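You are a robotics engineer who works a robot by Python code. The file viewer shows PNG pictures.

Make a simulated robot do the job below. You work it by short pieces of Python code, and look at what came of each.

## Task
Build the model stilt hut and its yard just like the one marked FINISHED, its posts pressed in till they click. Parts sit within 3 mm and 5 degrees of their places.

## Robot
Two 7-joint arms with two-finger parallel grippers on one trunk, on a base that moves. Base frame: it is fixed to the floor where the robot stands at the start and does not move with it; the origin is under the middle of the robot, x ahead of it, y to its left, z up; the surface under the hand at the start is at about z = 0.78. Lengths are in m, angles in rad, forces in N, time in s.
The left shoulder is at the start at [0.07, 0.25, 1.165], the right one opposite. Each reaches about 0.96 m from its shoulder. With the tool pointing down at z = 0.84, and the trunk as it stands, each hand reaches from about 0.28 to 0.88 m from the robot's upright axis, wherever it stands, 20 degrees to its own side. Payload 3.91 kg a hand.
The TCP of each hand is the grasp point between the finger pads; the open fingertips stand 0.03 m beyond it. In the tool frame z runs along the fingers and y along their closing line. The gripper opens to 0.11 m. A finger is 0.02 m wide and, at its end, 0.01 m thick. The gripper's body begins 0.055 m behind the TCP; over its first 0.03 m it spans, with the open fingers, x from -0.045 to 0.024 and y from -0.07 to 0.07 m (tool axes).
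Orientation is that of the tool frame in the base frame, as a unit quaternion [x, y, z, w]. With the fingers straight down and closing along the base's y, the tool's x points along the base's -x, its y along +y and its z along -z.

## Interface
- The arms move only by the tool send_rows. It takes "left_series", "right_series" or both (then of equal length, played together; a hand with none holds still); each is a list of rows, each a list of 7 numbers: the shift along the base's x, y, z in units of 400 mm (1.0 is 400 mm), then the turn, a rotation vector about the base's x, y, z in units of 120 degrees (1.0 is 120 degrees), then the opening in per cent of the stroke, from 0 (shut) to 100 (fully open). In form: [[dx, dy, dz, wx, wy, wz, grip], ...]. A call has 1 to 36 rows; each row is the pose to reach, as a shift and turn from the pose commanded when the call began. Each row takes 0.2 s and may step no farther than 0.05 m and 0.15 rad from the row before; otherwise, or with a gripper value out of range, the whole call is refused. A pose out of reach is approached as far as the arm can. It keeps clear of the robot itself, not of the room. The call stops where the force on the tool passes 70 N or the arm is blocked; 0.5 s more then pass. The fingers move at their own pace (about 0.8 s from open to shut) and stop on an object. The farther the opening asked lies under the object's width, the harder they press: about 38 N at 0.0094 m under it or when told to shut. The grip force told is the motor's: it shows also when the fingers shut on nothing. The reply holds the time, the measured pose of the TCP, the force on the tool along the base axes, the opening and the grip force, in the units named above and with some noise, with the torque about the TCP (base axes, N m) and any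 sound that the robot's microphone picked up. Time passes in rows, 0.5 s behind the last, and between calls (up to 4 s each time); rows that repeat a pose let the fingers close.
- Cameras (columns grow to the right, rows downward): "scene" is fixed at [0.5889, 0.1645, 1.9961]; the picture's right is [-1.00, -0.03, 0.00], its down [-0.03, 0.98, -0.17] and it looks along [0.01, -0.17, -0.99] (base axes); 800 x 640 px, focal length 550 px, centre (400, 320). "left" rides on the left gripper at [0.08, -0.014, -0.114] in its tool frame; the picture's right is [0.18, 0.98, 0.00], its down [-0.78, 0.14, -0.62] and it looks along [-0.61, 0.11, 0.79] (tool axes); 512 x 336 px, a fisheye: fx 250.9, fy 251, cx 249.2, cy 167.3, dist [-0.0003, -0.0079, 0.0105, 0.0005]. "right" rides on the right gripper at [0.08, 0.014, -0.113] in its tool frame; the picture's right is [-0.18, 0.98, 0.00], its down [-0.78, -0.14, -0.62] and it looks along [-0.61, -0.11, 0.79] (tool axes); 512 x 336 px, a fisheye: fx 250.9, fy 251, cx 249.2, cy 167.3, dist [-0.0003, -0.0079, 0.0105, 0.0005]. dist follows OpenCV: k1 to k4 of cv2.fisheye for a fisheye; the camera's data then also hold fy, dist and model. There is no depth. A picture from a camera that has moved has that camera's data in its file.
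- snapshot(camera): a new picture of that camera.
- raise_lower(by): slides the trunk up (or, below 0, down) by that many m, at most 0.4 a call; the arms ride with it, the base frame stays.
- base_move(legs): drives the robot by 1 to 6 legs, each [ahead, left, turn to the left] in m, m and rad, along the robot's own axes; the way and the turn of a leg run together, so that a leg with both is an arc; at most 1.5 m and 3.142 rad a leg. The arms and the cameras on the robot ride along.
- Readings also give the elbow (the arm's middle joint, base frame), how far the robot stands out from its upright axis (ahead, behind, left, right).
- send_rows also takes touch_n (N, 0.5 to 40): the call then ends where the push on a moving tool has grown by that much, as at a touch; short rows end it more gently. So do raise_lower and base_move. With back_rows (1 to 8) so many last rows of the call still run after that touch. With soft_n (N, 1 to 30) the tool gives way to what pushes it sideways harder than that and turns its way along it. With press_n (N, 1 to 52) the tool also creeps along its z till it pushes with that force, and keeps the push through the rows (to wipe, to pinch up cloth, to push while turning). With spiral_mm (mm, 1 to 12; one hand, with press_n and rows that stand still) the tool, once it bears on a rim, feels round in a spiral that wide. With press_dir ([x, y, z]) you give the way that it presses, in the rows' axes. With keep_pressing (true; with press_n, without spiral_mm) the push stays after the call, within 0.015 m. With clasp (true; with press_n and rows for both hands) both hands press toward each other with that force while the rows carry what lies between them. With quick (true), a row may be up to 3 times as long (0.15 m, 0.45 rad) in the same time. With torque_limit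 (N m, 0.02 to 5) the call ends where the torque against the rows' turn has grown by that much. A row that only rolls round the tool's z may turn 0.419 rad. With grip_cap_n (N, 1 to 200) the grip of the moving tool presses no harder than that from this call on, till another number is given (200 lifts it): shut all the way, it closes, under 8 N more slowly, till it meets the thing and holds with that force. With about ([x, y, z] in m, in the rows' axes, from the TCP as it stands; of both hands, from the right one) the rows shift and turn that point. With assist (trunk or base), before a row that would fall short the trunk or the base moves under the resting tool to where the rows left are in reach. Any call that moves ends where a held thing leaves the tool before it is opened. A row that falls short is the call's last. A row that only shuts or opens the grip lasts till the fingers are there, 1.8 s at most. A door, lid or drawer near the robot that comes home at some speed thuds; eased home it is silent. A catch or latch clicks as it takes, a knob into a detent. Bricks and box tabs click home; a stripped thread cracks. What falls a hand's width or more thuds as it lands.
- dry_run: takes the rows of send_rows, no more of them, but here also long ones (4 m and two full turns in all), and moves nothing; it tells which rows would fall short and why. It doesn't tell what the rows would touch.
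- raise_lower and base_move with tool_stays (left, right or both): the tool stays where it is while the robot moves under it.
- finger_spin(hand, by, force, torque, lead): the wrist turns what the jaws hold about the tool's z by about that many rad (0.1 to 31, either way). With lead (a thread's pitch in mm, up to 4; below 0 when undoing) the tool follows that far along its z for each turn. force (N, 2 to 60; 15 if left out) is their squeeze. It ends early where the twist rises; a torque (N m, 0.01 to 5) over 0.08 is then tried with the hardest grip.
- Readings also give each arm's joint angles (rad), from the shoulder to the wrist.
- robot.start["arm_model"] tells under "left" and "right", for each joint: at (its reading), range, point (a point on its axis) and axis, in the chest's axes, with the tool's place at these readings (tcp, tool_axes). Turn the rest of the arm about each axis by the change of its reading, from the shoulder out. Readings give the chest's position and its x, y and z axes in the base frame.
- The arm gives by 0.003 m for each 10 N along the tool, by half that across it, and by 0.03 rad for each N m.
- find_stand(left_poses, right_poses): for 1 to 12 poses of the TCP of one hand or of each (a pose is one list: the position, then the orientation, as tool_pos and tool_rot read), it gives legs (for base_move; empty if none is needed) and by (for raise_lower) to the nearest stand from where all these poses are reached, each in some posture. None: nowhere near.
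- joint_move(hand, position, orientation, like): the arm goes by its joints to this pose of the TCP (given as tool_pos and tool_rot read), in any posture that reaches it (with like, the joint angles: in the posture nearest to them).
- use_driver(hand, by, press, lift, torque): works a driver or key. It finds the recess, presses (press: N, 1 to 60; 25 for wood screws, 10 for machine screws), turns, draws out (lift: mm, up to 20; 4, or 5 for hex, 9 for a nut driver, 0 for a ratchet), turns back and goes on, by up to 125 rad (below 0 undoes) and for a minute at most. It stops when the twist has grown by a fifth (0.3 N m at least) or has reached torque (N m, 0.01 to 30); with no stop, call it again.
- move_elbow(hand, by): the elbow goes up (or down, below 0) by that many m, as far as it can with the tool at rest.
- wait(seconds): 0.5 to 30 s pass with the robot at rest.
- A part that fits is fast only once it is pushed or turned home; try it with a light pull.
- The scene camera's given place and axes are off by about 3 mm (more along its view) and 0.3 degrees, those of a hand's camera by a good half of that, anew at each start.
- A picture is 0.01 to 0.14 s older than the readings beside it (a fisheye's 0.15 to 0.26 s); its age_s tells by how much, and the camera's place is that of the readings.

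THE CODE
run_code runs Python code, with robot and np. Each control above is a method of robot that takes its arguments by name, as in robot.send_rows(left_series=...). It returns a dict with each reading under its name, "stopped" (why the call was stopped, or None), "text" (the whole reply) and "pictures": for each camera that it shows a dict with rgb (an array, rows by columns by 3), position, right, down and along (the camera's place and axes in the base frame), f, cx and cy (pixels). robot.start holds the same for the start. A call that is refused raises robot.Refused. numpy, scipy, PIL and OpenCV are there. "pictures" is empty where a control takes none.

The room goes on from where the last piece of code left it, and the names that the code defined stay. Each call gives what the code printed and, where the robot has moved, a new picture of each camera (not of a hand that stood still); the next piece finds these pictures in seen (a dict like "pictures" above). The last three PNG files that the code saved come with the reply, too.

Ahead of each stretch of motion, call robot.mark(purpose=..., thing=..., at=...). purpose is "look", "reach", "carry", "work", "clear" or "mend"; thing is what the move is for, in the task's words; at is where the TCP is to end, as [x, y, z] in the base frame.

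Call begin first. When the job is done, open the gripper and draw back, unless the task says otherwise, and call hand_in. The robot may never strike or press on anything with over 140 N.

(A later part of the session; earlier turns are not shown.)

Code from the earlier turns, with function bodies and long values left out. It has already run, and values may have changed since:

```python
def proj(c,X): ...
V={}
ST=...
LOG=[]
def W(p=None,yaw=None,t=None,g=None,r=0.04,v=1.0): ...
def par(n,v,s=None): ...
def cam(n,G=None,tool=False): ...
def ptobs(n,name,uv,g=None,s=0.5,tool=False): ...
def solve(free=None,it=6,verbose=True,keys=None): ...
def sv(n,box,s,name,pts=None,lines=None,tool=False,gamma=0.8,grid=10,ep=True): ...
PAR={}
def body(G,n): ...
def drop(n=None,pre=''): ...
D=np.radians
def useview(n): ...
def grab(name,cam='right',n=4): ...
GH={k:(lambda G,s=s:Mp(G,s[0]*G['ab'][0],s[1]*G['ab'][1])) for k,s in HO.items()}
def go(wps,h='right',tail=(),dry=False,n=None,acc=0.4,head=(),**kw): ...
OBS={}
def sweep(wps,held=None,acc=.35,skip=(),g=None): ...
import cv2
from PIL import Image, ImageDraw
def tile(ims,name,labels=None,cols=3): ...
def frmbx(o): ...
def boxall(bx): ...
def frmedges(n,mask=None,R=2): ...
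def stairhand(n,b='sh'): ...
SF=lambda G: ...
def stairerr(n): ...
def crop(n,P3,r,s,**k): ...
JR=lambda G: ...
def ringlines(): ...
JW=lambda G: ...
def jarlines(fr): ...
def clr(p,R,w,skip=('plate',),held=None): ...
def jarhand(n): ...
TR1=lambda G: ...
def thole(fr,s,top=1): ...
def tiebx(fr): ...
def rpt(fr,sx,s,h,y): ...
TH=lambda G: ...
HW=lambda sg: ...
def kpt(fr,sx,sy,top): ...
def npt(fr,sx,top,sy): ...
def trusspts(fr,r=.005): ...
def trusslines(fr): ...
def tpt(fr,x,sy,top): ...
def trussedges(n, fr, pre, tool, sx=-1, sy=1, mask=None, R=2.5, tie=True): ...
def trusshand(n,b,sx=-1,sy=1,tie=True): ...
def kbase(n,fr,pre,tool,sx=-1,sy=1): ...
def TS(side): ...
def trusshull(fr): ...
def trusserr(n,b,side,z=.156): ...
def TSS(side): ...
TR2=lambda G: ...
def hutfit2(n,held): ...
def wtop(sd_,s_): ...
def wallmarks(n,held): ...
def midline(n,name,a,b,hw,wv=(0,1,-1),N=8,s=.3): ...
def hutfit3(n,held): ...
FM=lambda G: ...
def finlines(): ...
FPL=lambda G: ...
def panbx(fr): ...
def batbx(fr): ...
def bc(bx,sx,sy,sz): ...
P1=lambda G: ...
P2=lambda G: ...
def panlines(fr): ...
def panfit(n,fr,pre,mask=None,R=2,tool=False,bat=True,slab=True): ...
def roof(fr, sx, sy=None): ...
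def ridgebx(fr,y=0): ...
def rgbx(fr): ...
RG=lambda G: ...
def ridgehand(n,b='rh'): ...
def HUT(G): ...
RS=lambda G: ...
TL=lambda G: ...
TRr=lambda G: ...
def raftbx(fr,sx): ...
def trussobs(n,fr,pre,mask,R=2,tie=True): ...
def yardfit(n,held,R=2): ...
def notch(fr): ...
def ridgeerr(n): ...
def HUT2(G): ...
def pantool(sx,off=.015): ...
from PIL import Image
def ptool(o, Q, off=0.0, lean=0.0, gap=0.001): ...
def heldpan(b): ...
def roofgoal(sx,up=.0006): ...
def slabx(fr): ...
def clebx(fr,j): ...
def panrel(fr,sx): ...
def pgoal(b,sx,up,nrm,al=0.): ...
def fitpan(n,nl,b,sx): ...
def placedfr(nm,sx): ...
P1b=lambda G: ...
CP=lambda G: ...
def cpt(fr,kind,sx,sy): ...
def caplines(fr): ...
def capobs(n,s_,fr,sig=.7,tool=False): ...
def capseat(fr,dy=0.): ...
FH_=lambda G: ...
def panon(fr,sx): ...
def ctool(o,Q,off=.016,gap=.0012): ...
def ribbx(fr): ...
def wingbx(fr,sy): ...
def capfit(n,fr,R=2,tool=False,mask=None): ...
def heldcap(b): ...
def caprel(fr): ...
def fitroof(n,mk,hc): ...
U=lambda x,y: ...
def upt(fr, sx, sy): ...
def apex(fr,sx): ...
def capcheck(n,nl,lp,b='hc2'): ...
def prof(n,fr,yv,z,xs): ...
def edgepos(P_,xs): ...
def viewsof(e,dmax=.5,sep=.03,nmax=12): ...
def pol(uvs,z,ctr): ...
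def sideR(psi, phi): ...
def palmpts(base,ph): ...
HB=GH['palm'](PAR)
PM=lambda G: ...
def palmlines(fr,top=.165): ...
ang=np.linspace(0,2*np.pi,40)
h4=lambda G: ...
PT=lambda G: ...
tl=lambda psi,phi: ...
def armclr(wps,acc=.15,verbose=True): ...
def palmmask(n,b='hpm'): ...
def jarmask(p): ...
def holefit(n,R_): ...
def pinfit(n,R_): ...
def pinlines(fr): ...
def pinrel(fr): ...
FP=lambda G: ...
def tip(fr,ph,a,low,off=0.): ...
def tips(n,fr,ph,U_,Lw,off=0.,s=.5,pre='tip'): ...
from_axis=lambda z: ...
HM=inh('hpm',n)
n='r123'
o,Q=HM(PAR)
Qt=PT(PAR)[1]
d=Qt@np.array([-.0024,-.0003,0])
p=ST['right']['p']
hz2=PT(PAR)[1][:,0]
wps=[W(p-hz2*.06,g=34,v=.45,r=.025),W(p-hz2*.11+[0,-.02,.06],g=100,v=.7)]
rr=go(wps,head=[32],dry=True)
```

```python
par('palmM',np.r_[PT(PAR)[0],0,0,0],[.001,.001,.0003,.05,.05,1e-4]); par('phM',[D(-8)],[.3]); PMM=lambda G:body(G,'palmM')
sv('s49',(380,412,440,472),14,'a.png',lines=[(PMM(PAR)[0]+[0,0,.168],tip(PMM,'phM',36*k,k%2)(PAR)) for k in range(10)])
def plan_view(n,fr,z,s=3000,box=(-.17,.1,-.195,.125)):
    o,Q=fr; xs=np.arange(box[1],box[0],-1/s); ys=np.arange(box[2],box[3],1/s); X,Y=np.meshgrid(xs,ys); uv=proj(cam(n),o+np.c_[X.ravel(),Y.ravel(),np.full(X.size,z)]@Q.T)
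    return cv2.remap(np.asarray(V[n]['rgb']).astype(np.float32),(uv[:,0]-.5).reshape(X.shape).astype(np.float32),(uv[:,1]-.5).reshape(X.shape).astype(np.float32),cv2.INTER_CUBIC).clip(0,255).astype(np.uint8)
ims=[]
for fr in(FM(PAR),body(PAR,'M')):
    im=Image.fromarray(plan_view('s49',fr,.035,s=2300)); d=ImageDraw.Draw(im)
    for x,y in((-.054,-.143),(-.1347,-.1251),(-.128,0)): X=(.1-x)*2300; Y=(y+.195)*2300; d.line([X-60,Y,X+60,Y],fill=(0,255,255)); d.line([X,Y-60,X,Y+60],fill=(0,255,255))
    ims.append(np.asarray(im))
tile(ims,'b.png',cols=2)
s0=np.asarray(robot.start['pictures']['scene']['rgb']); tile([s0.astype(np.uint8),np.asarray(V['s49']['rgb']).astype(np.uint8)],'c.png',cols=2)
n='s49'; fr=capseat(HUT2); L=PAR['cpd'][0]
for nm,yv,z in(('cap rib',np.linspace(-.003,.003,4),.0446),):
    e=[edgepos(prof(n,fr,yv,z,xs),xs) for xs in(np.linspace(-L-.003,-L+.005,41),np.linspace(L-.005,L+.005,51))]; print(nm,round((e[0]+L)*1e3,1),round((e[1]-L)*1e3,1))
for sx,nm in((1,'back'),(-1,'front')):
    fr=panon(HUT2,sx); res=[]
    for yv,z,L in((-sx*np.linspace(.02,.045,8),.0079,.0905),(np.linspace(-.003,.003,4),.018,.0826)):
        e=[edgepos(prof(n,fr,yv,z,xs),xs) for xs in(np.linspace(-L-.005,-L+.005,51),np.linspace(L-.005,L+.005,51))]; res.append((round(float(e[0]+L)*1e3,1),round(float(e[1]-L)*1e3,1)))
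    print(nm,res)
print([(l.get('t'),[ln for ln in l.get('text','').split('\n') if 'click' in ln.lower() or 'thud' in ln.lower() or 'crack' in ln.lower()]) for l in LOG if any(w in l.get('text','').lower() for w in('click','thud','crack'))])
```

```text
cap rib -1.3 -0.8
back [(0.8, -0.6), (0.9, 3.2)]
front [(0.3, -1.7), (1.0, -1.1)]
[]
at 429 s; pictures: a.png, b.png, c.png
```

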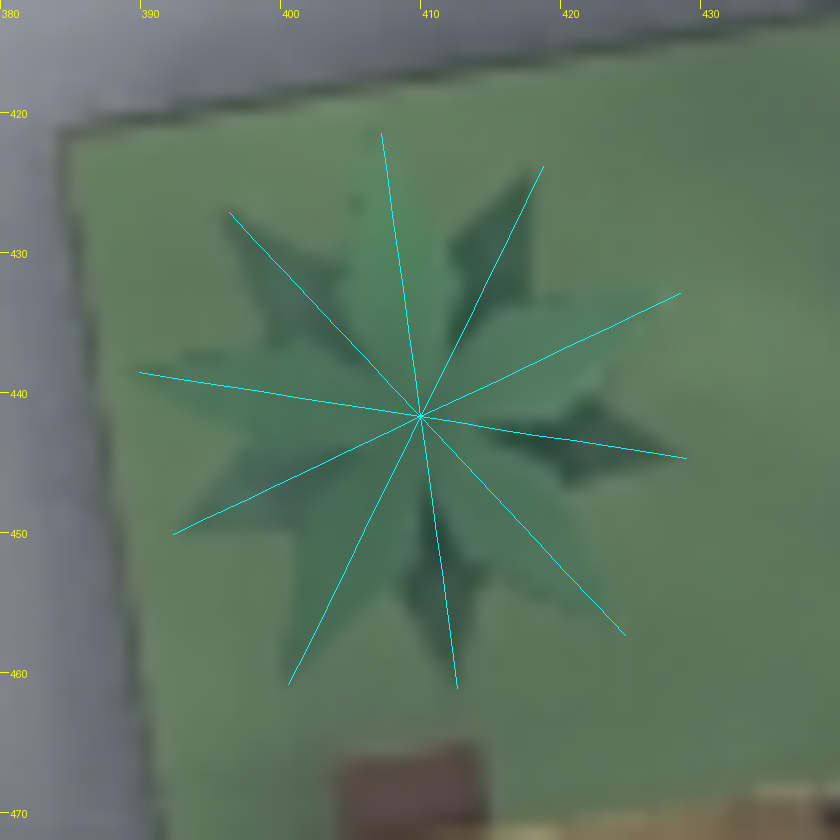

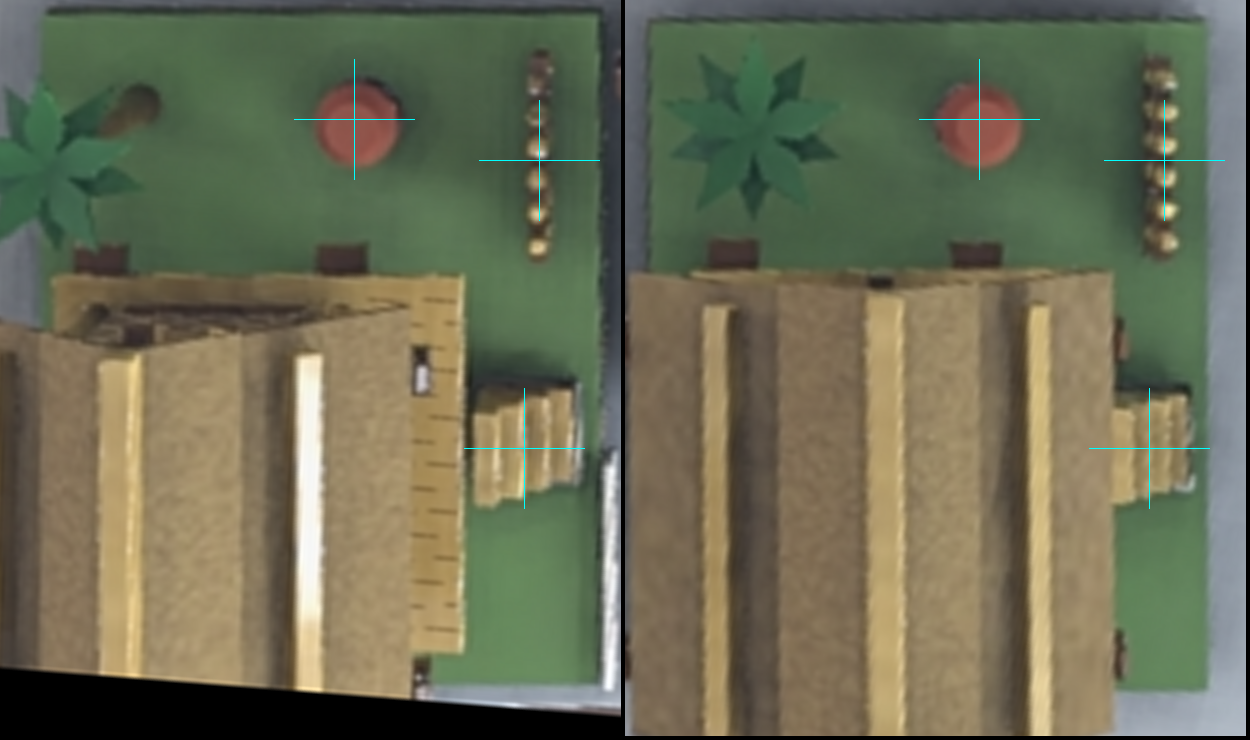

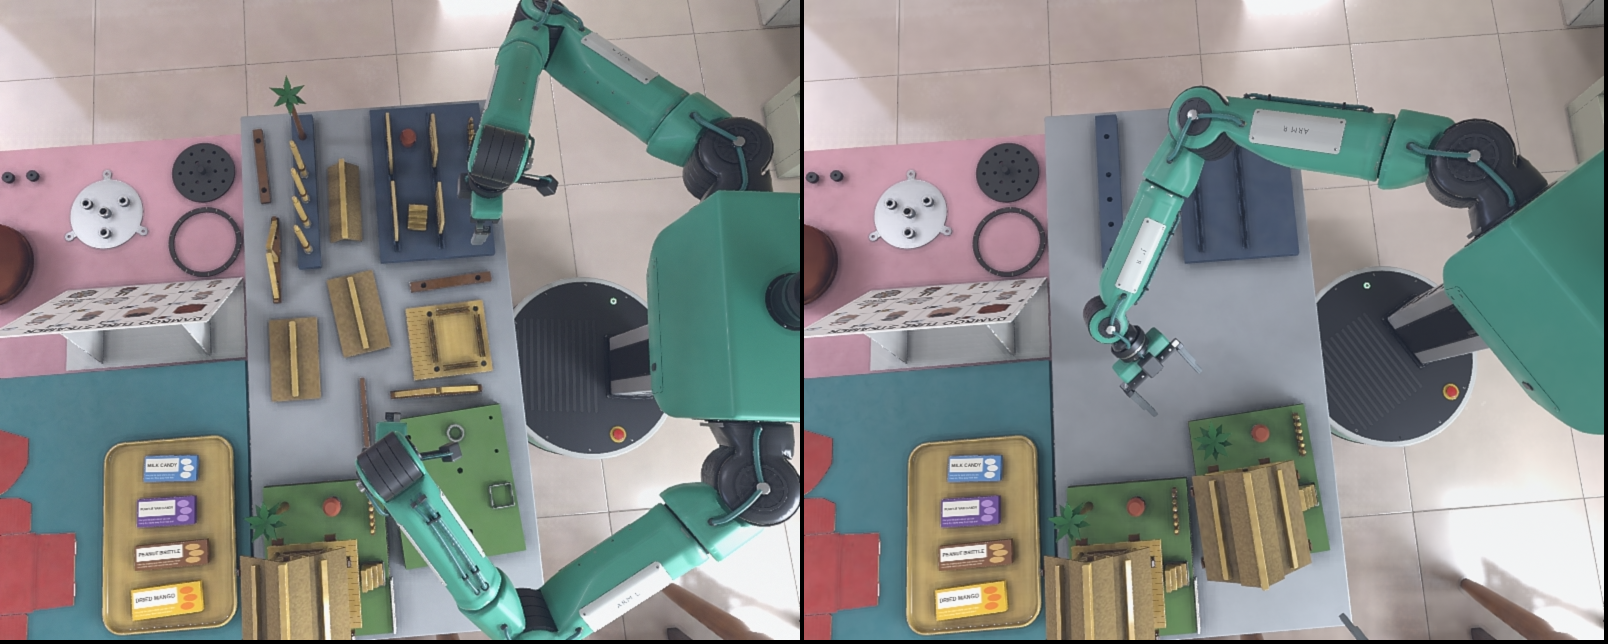

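```python
known=('t:','left_','right_','trunk','robot x','stands','chest','right joints allow','left joints allow')
seen_t=set()
for l in LOG:
    if l.get('t') in seen_t or (l.get('t') or 0)>176: continue
    seen_t.add(l.get('t'))
    ex=[ln[:230] for ln in l.get('text','').split('\n') if not ln.startswith(known)]
    print(l.get('t'),l.get('right_tool_pos'),l.get('right_contact_force'),l.get('right_width'),ex)
print({k for l in LOG for k in l})
```

```text
0.0 [0.4564, -0.2045, 1.0669] [-0.4, -0.3, -0.7] 0.1098 []
4.5 [0.4425, -0.4715, 0.9053] [-0.3, -0.4, 0.6] 0.044 []
6.4 [0.4405, -0.4606, 0.8523] [-0.2, 1.0, -0.6] 0.0068 []
10.6 [0.445, -0.0499, 0.9639] [-0.1, 0.5, -0.2] 0.007 []
12.9 [0.3978, 0.1965, 0.9622] [1.2, 0.2, -0.3] 0.007 []
17.3 [0.3862, 0.2044, 0.8824] [0.8, -0.2, -0.9] 0.007 []
20.1 [0.3864, 0.2039, 0.8552] [-0.5, 2.3, 1.0] 0.007 []
21.2 [0.3867, 0.2042, 0.8552] [0.2, 0.2, 0.6] 0.007 ["stopped in row 3 (right hand): the force on the tool changed by as much as was asked; the commanded pose now lies on the row's line, as far along as the tool got"]
26.2 [0.8043, -0.1919, 1.0019] [-0.4, -0.2, -0.3] 0.0391 []
28.3 [0.8046, -0.1901, 0.9285] [-0.1, -0.1, 0.0] 0.0107 []
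34.0 [0.5351, 0.4224, 0.9633] [-0.4, -0.8, 0.4] 0.0107 []
37.0 [0.5347, 0.4207, 0.9337] [-0.8, 2.7, 3.0] 0.0107 ['heard: snap']
37.8 [0.5349, 0.4208, 0.9337] [-3.1, 1.2, 10.0] 0.0107 []
44.8 [0.8134, -0.251, 0.999] [0.5, -0.3, 1.3] 0.0376 ['heard: pop']
46.8 [0.8091, -0.2484, 0.9288] [0.9, 0.2, 0.2] 0.0109 []
52.7 [0.537, 0.4191, 0.9584] [0.2, 0.0, 0.2] 0.0109 []
55.0 [0.535, 0.4203, 0.948] [0.2, 0.0, 0.7] 0.0109 ["stopped in row 9 (right hand): the force on the tool changed by as much as was asked; the commanded pose now lies on the row's line, as far along as the tool got"]
57.3 [0.5326, 0.4197, 0.9335] [2.9, 1.8, 8.5] 0.0109 ['heard: snap']
59.5 [0.5324, 0.4181, 1.0043] [-0.1, 1.0, -0.7] 0.035 []
64.7 [0.8157, -0.3086, 0.9994] [0.2, 0.4, 0.3] 0.0369 []
66.7 [0.8165, -0.3094, 0.9282] [0.4, -0.7, -0.6] 0.011 []
72.9 [0.4333, 0.4018, 0.9588] [0.3, 0.3, 0.6] 0.011 []
75.2 [0.4344, 0.4028, 0.9458] [-0.3, 0.3, 0.3] 0.011 ["stopped in row 9 (right hand): the force on the tool changed by as much as was asked; the commanded pose now lies on the row's line, as far along as the tool got"]
77.3 [0.4329, 0.4004, 0.9334] [1.5, 5.1, 8.6] 0.011 ['heard: snap']
80.0 [0.4344, 0.3984, 1.0046] [-0.2, -0.2, -0.7] 0.0349 []
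85.4 [0.825, -0.3684, 0.9984] [0.1, 0.3, 0.0] 0.0368 []
87.3 [0.8227, -0.3684, 0.9321] [-0.3, -0.7, -0.1] 0.0111 []
93.3 [0.5584, 0.2965, 0.9586] [0.2, 0.8, 0.5] 0.0112 []
95.9 [0.5574, 0.2989, 0.9364] [2.3, -1.4, 5.0] 0.0112 ['heard: snap']
98.0 [0.5558, 0.3004, 1.0063] [0.3, -0.8, 0.2] 0.0328 []
102.9 [0.652, 0.157, 0.8368] [0.1, 0.6, 0.4] 0.0193 []
106.5 [0.6434, 0.1559, 0.8199] [0.6, 0.2, -0.8] 0.0193 ['a touch in row 9; it went on from row 11']
108.1 [0.6431, 0.1555, 0.8092] [0.7, 0.1, -0.1] 0.0152 []
108.7 [0.6428, 0.1553, 0.8094] [0.4, 0.3, 0.8] 0.0106 []
114.5 [0.4357, 0.2724, 0.9274] [0.3, 0.4, 0.1] 0.0106 []
116.6 [0.4377, 0.2718, 0.9193] [0.0, 0.7, 2.4] 0.0106 ["stopped in row 8 (right hand): the force on the tool changed by as much as was asked; the commanded pose now lies on the row's line, as far along as the tool got"]
119.0 [0.4365, 0.2733, 0.9042] [0.3, 2.8, 14.1] 0.0106 ['heard: snap']
121.0 [0.4056, 0.26, 0.9305] [-0.1, -0.1, -0.3] 0.0324 []
123.7 [0.4312, 0.067, 0.9729] [0.4, -0.1, -0.3] 0.0394 ['right hand out of reach, approached as far as the arm can: row 7 (row 7: joint 4 at its end (1 is at the shoulder); short by 0.03 m and 0.052 rad)']
128.8 [0.9209, -0.3531, 0.8589] [0.1, 0.7, -0.1] 0.0412 []
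130.8 [0.9241, -0.3816, 0.8101] [-0.8, -0.3, 3.0] 0.0208 []
137.2 [0.5476, 0.3728, 0.9965] [0.3, 0.3, -0.2] 0.0208 []
140.5 [0.5458, 0.3727, 0.9639] [-0.6, -0.7, 0.2] 0.0208 []
145.8 [0.5465, 0.3717, 0.877] [-0.3, 0.3, 0.9] 0.0208 ["stopped in row 24 (right hand): the force on the tool changed by as much as was asked; the commanded pose now lies on the row's line, as far along as the tool got"]
146.5 [0.5463, 0.3714, 0.8768] [0.8, 0.5, 0.3] 0.0379 []
148.6 [0.5456, 0.3717, 0.977] [0.1, -1.6, 0.0] 0.0379 []
153.3 [0.472, -0.1305, 0.8439] [-0.3, -1.0, -0.7] 0.039 []
155.0 [0.4737, -0.1307, 0.8141] [-0.6, 1.2, 2.3] 0.0211 []
159.5 [0.4444, 0.3508, 0.9991] [0.4, 0.1, 0.0] 0.0211 []
161.8 [0.4449, 0.3477, 0.9793] [0.5, -0.3, 0.6] 0.0211 ["stopped in row 9 (right hand): the force on the tool changed by as much as was asked; the commanded pose now lies on the row's line, as far along as the tool got"]
167.5 [0.4436, 0.3488, 0.8807] [-0.7, -0.2, 0.1] 0.0211 ["stopped in row 17 (right hand): the force on the tool changed by as much as was asked; the commanded pose now lies on the row's line, as far along as the tool got"]
169.1 [0.444, 0.348, 0.9605] [-0.3, 0.4, -0.1] 0.0379 []
175.7 [0.5165, 0.0073, 0.8313] [-0.4, 1.1, 0.9] 0.0315 []
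{'stopped in row 10 (right hand)', 'right_width', 'right_tool_pos', 'right hand out of reach, approached as far as the arm can', 'left_contact_force', 'right_torque', 'arm_model', 'left_torque', 'chest position', 'right_tool_rot', 'cmd', 'stopped', 'robot x, y, heading', 'stopped in row 8 (right hand)', 'stopped in row 11 (right hand)', 'left_tool_rot', 'chest axes', 'left_width', 'left_mean force', 'heard', 'stands out', 'stopped in row 20 (right hand)', "left joints allow a turn about the tool's z of", 'trunk travel left (down, up)', 'stopped in row 5 (right hand)', 'stopped in row 6 (right hand)', 'stopped in row 12 (right hand)', 'right_mean force', 't', "right joints allow a turn about the tool's z of", 'stopped in row 9 (right hand)', 'a touch in row 9; it went on from row 11', 'text', 'stopped in row 17 (right hand)', 'stopped in row 7 (right hand)', 'right_contact_force', 'stopped in row 4 (right hand)', 'left_elbow', 'right_grip_force', 'left_tool_pos', 'right_elbow', 'left_grip_force', 'left_joint angles', 'right_joint angles', 'stopped in row 24 (right hand)', 'stopped in row 3 (right hand)'}
at 429 s; pictures: none, as the robot has not moved
```

Request:
hand_in()

```text
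Handed in.
```

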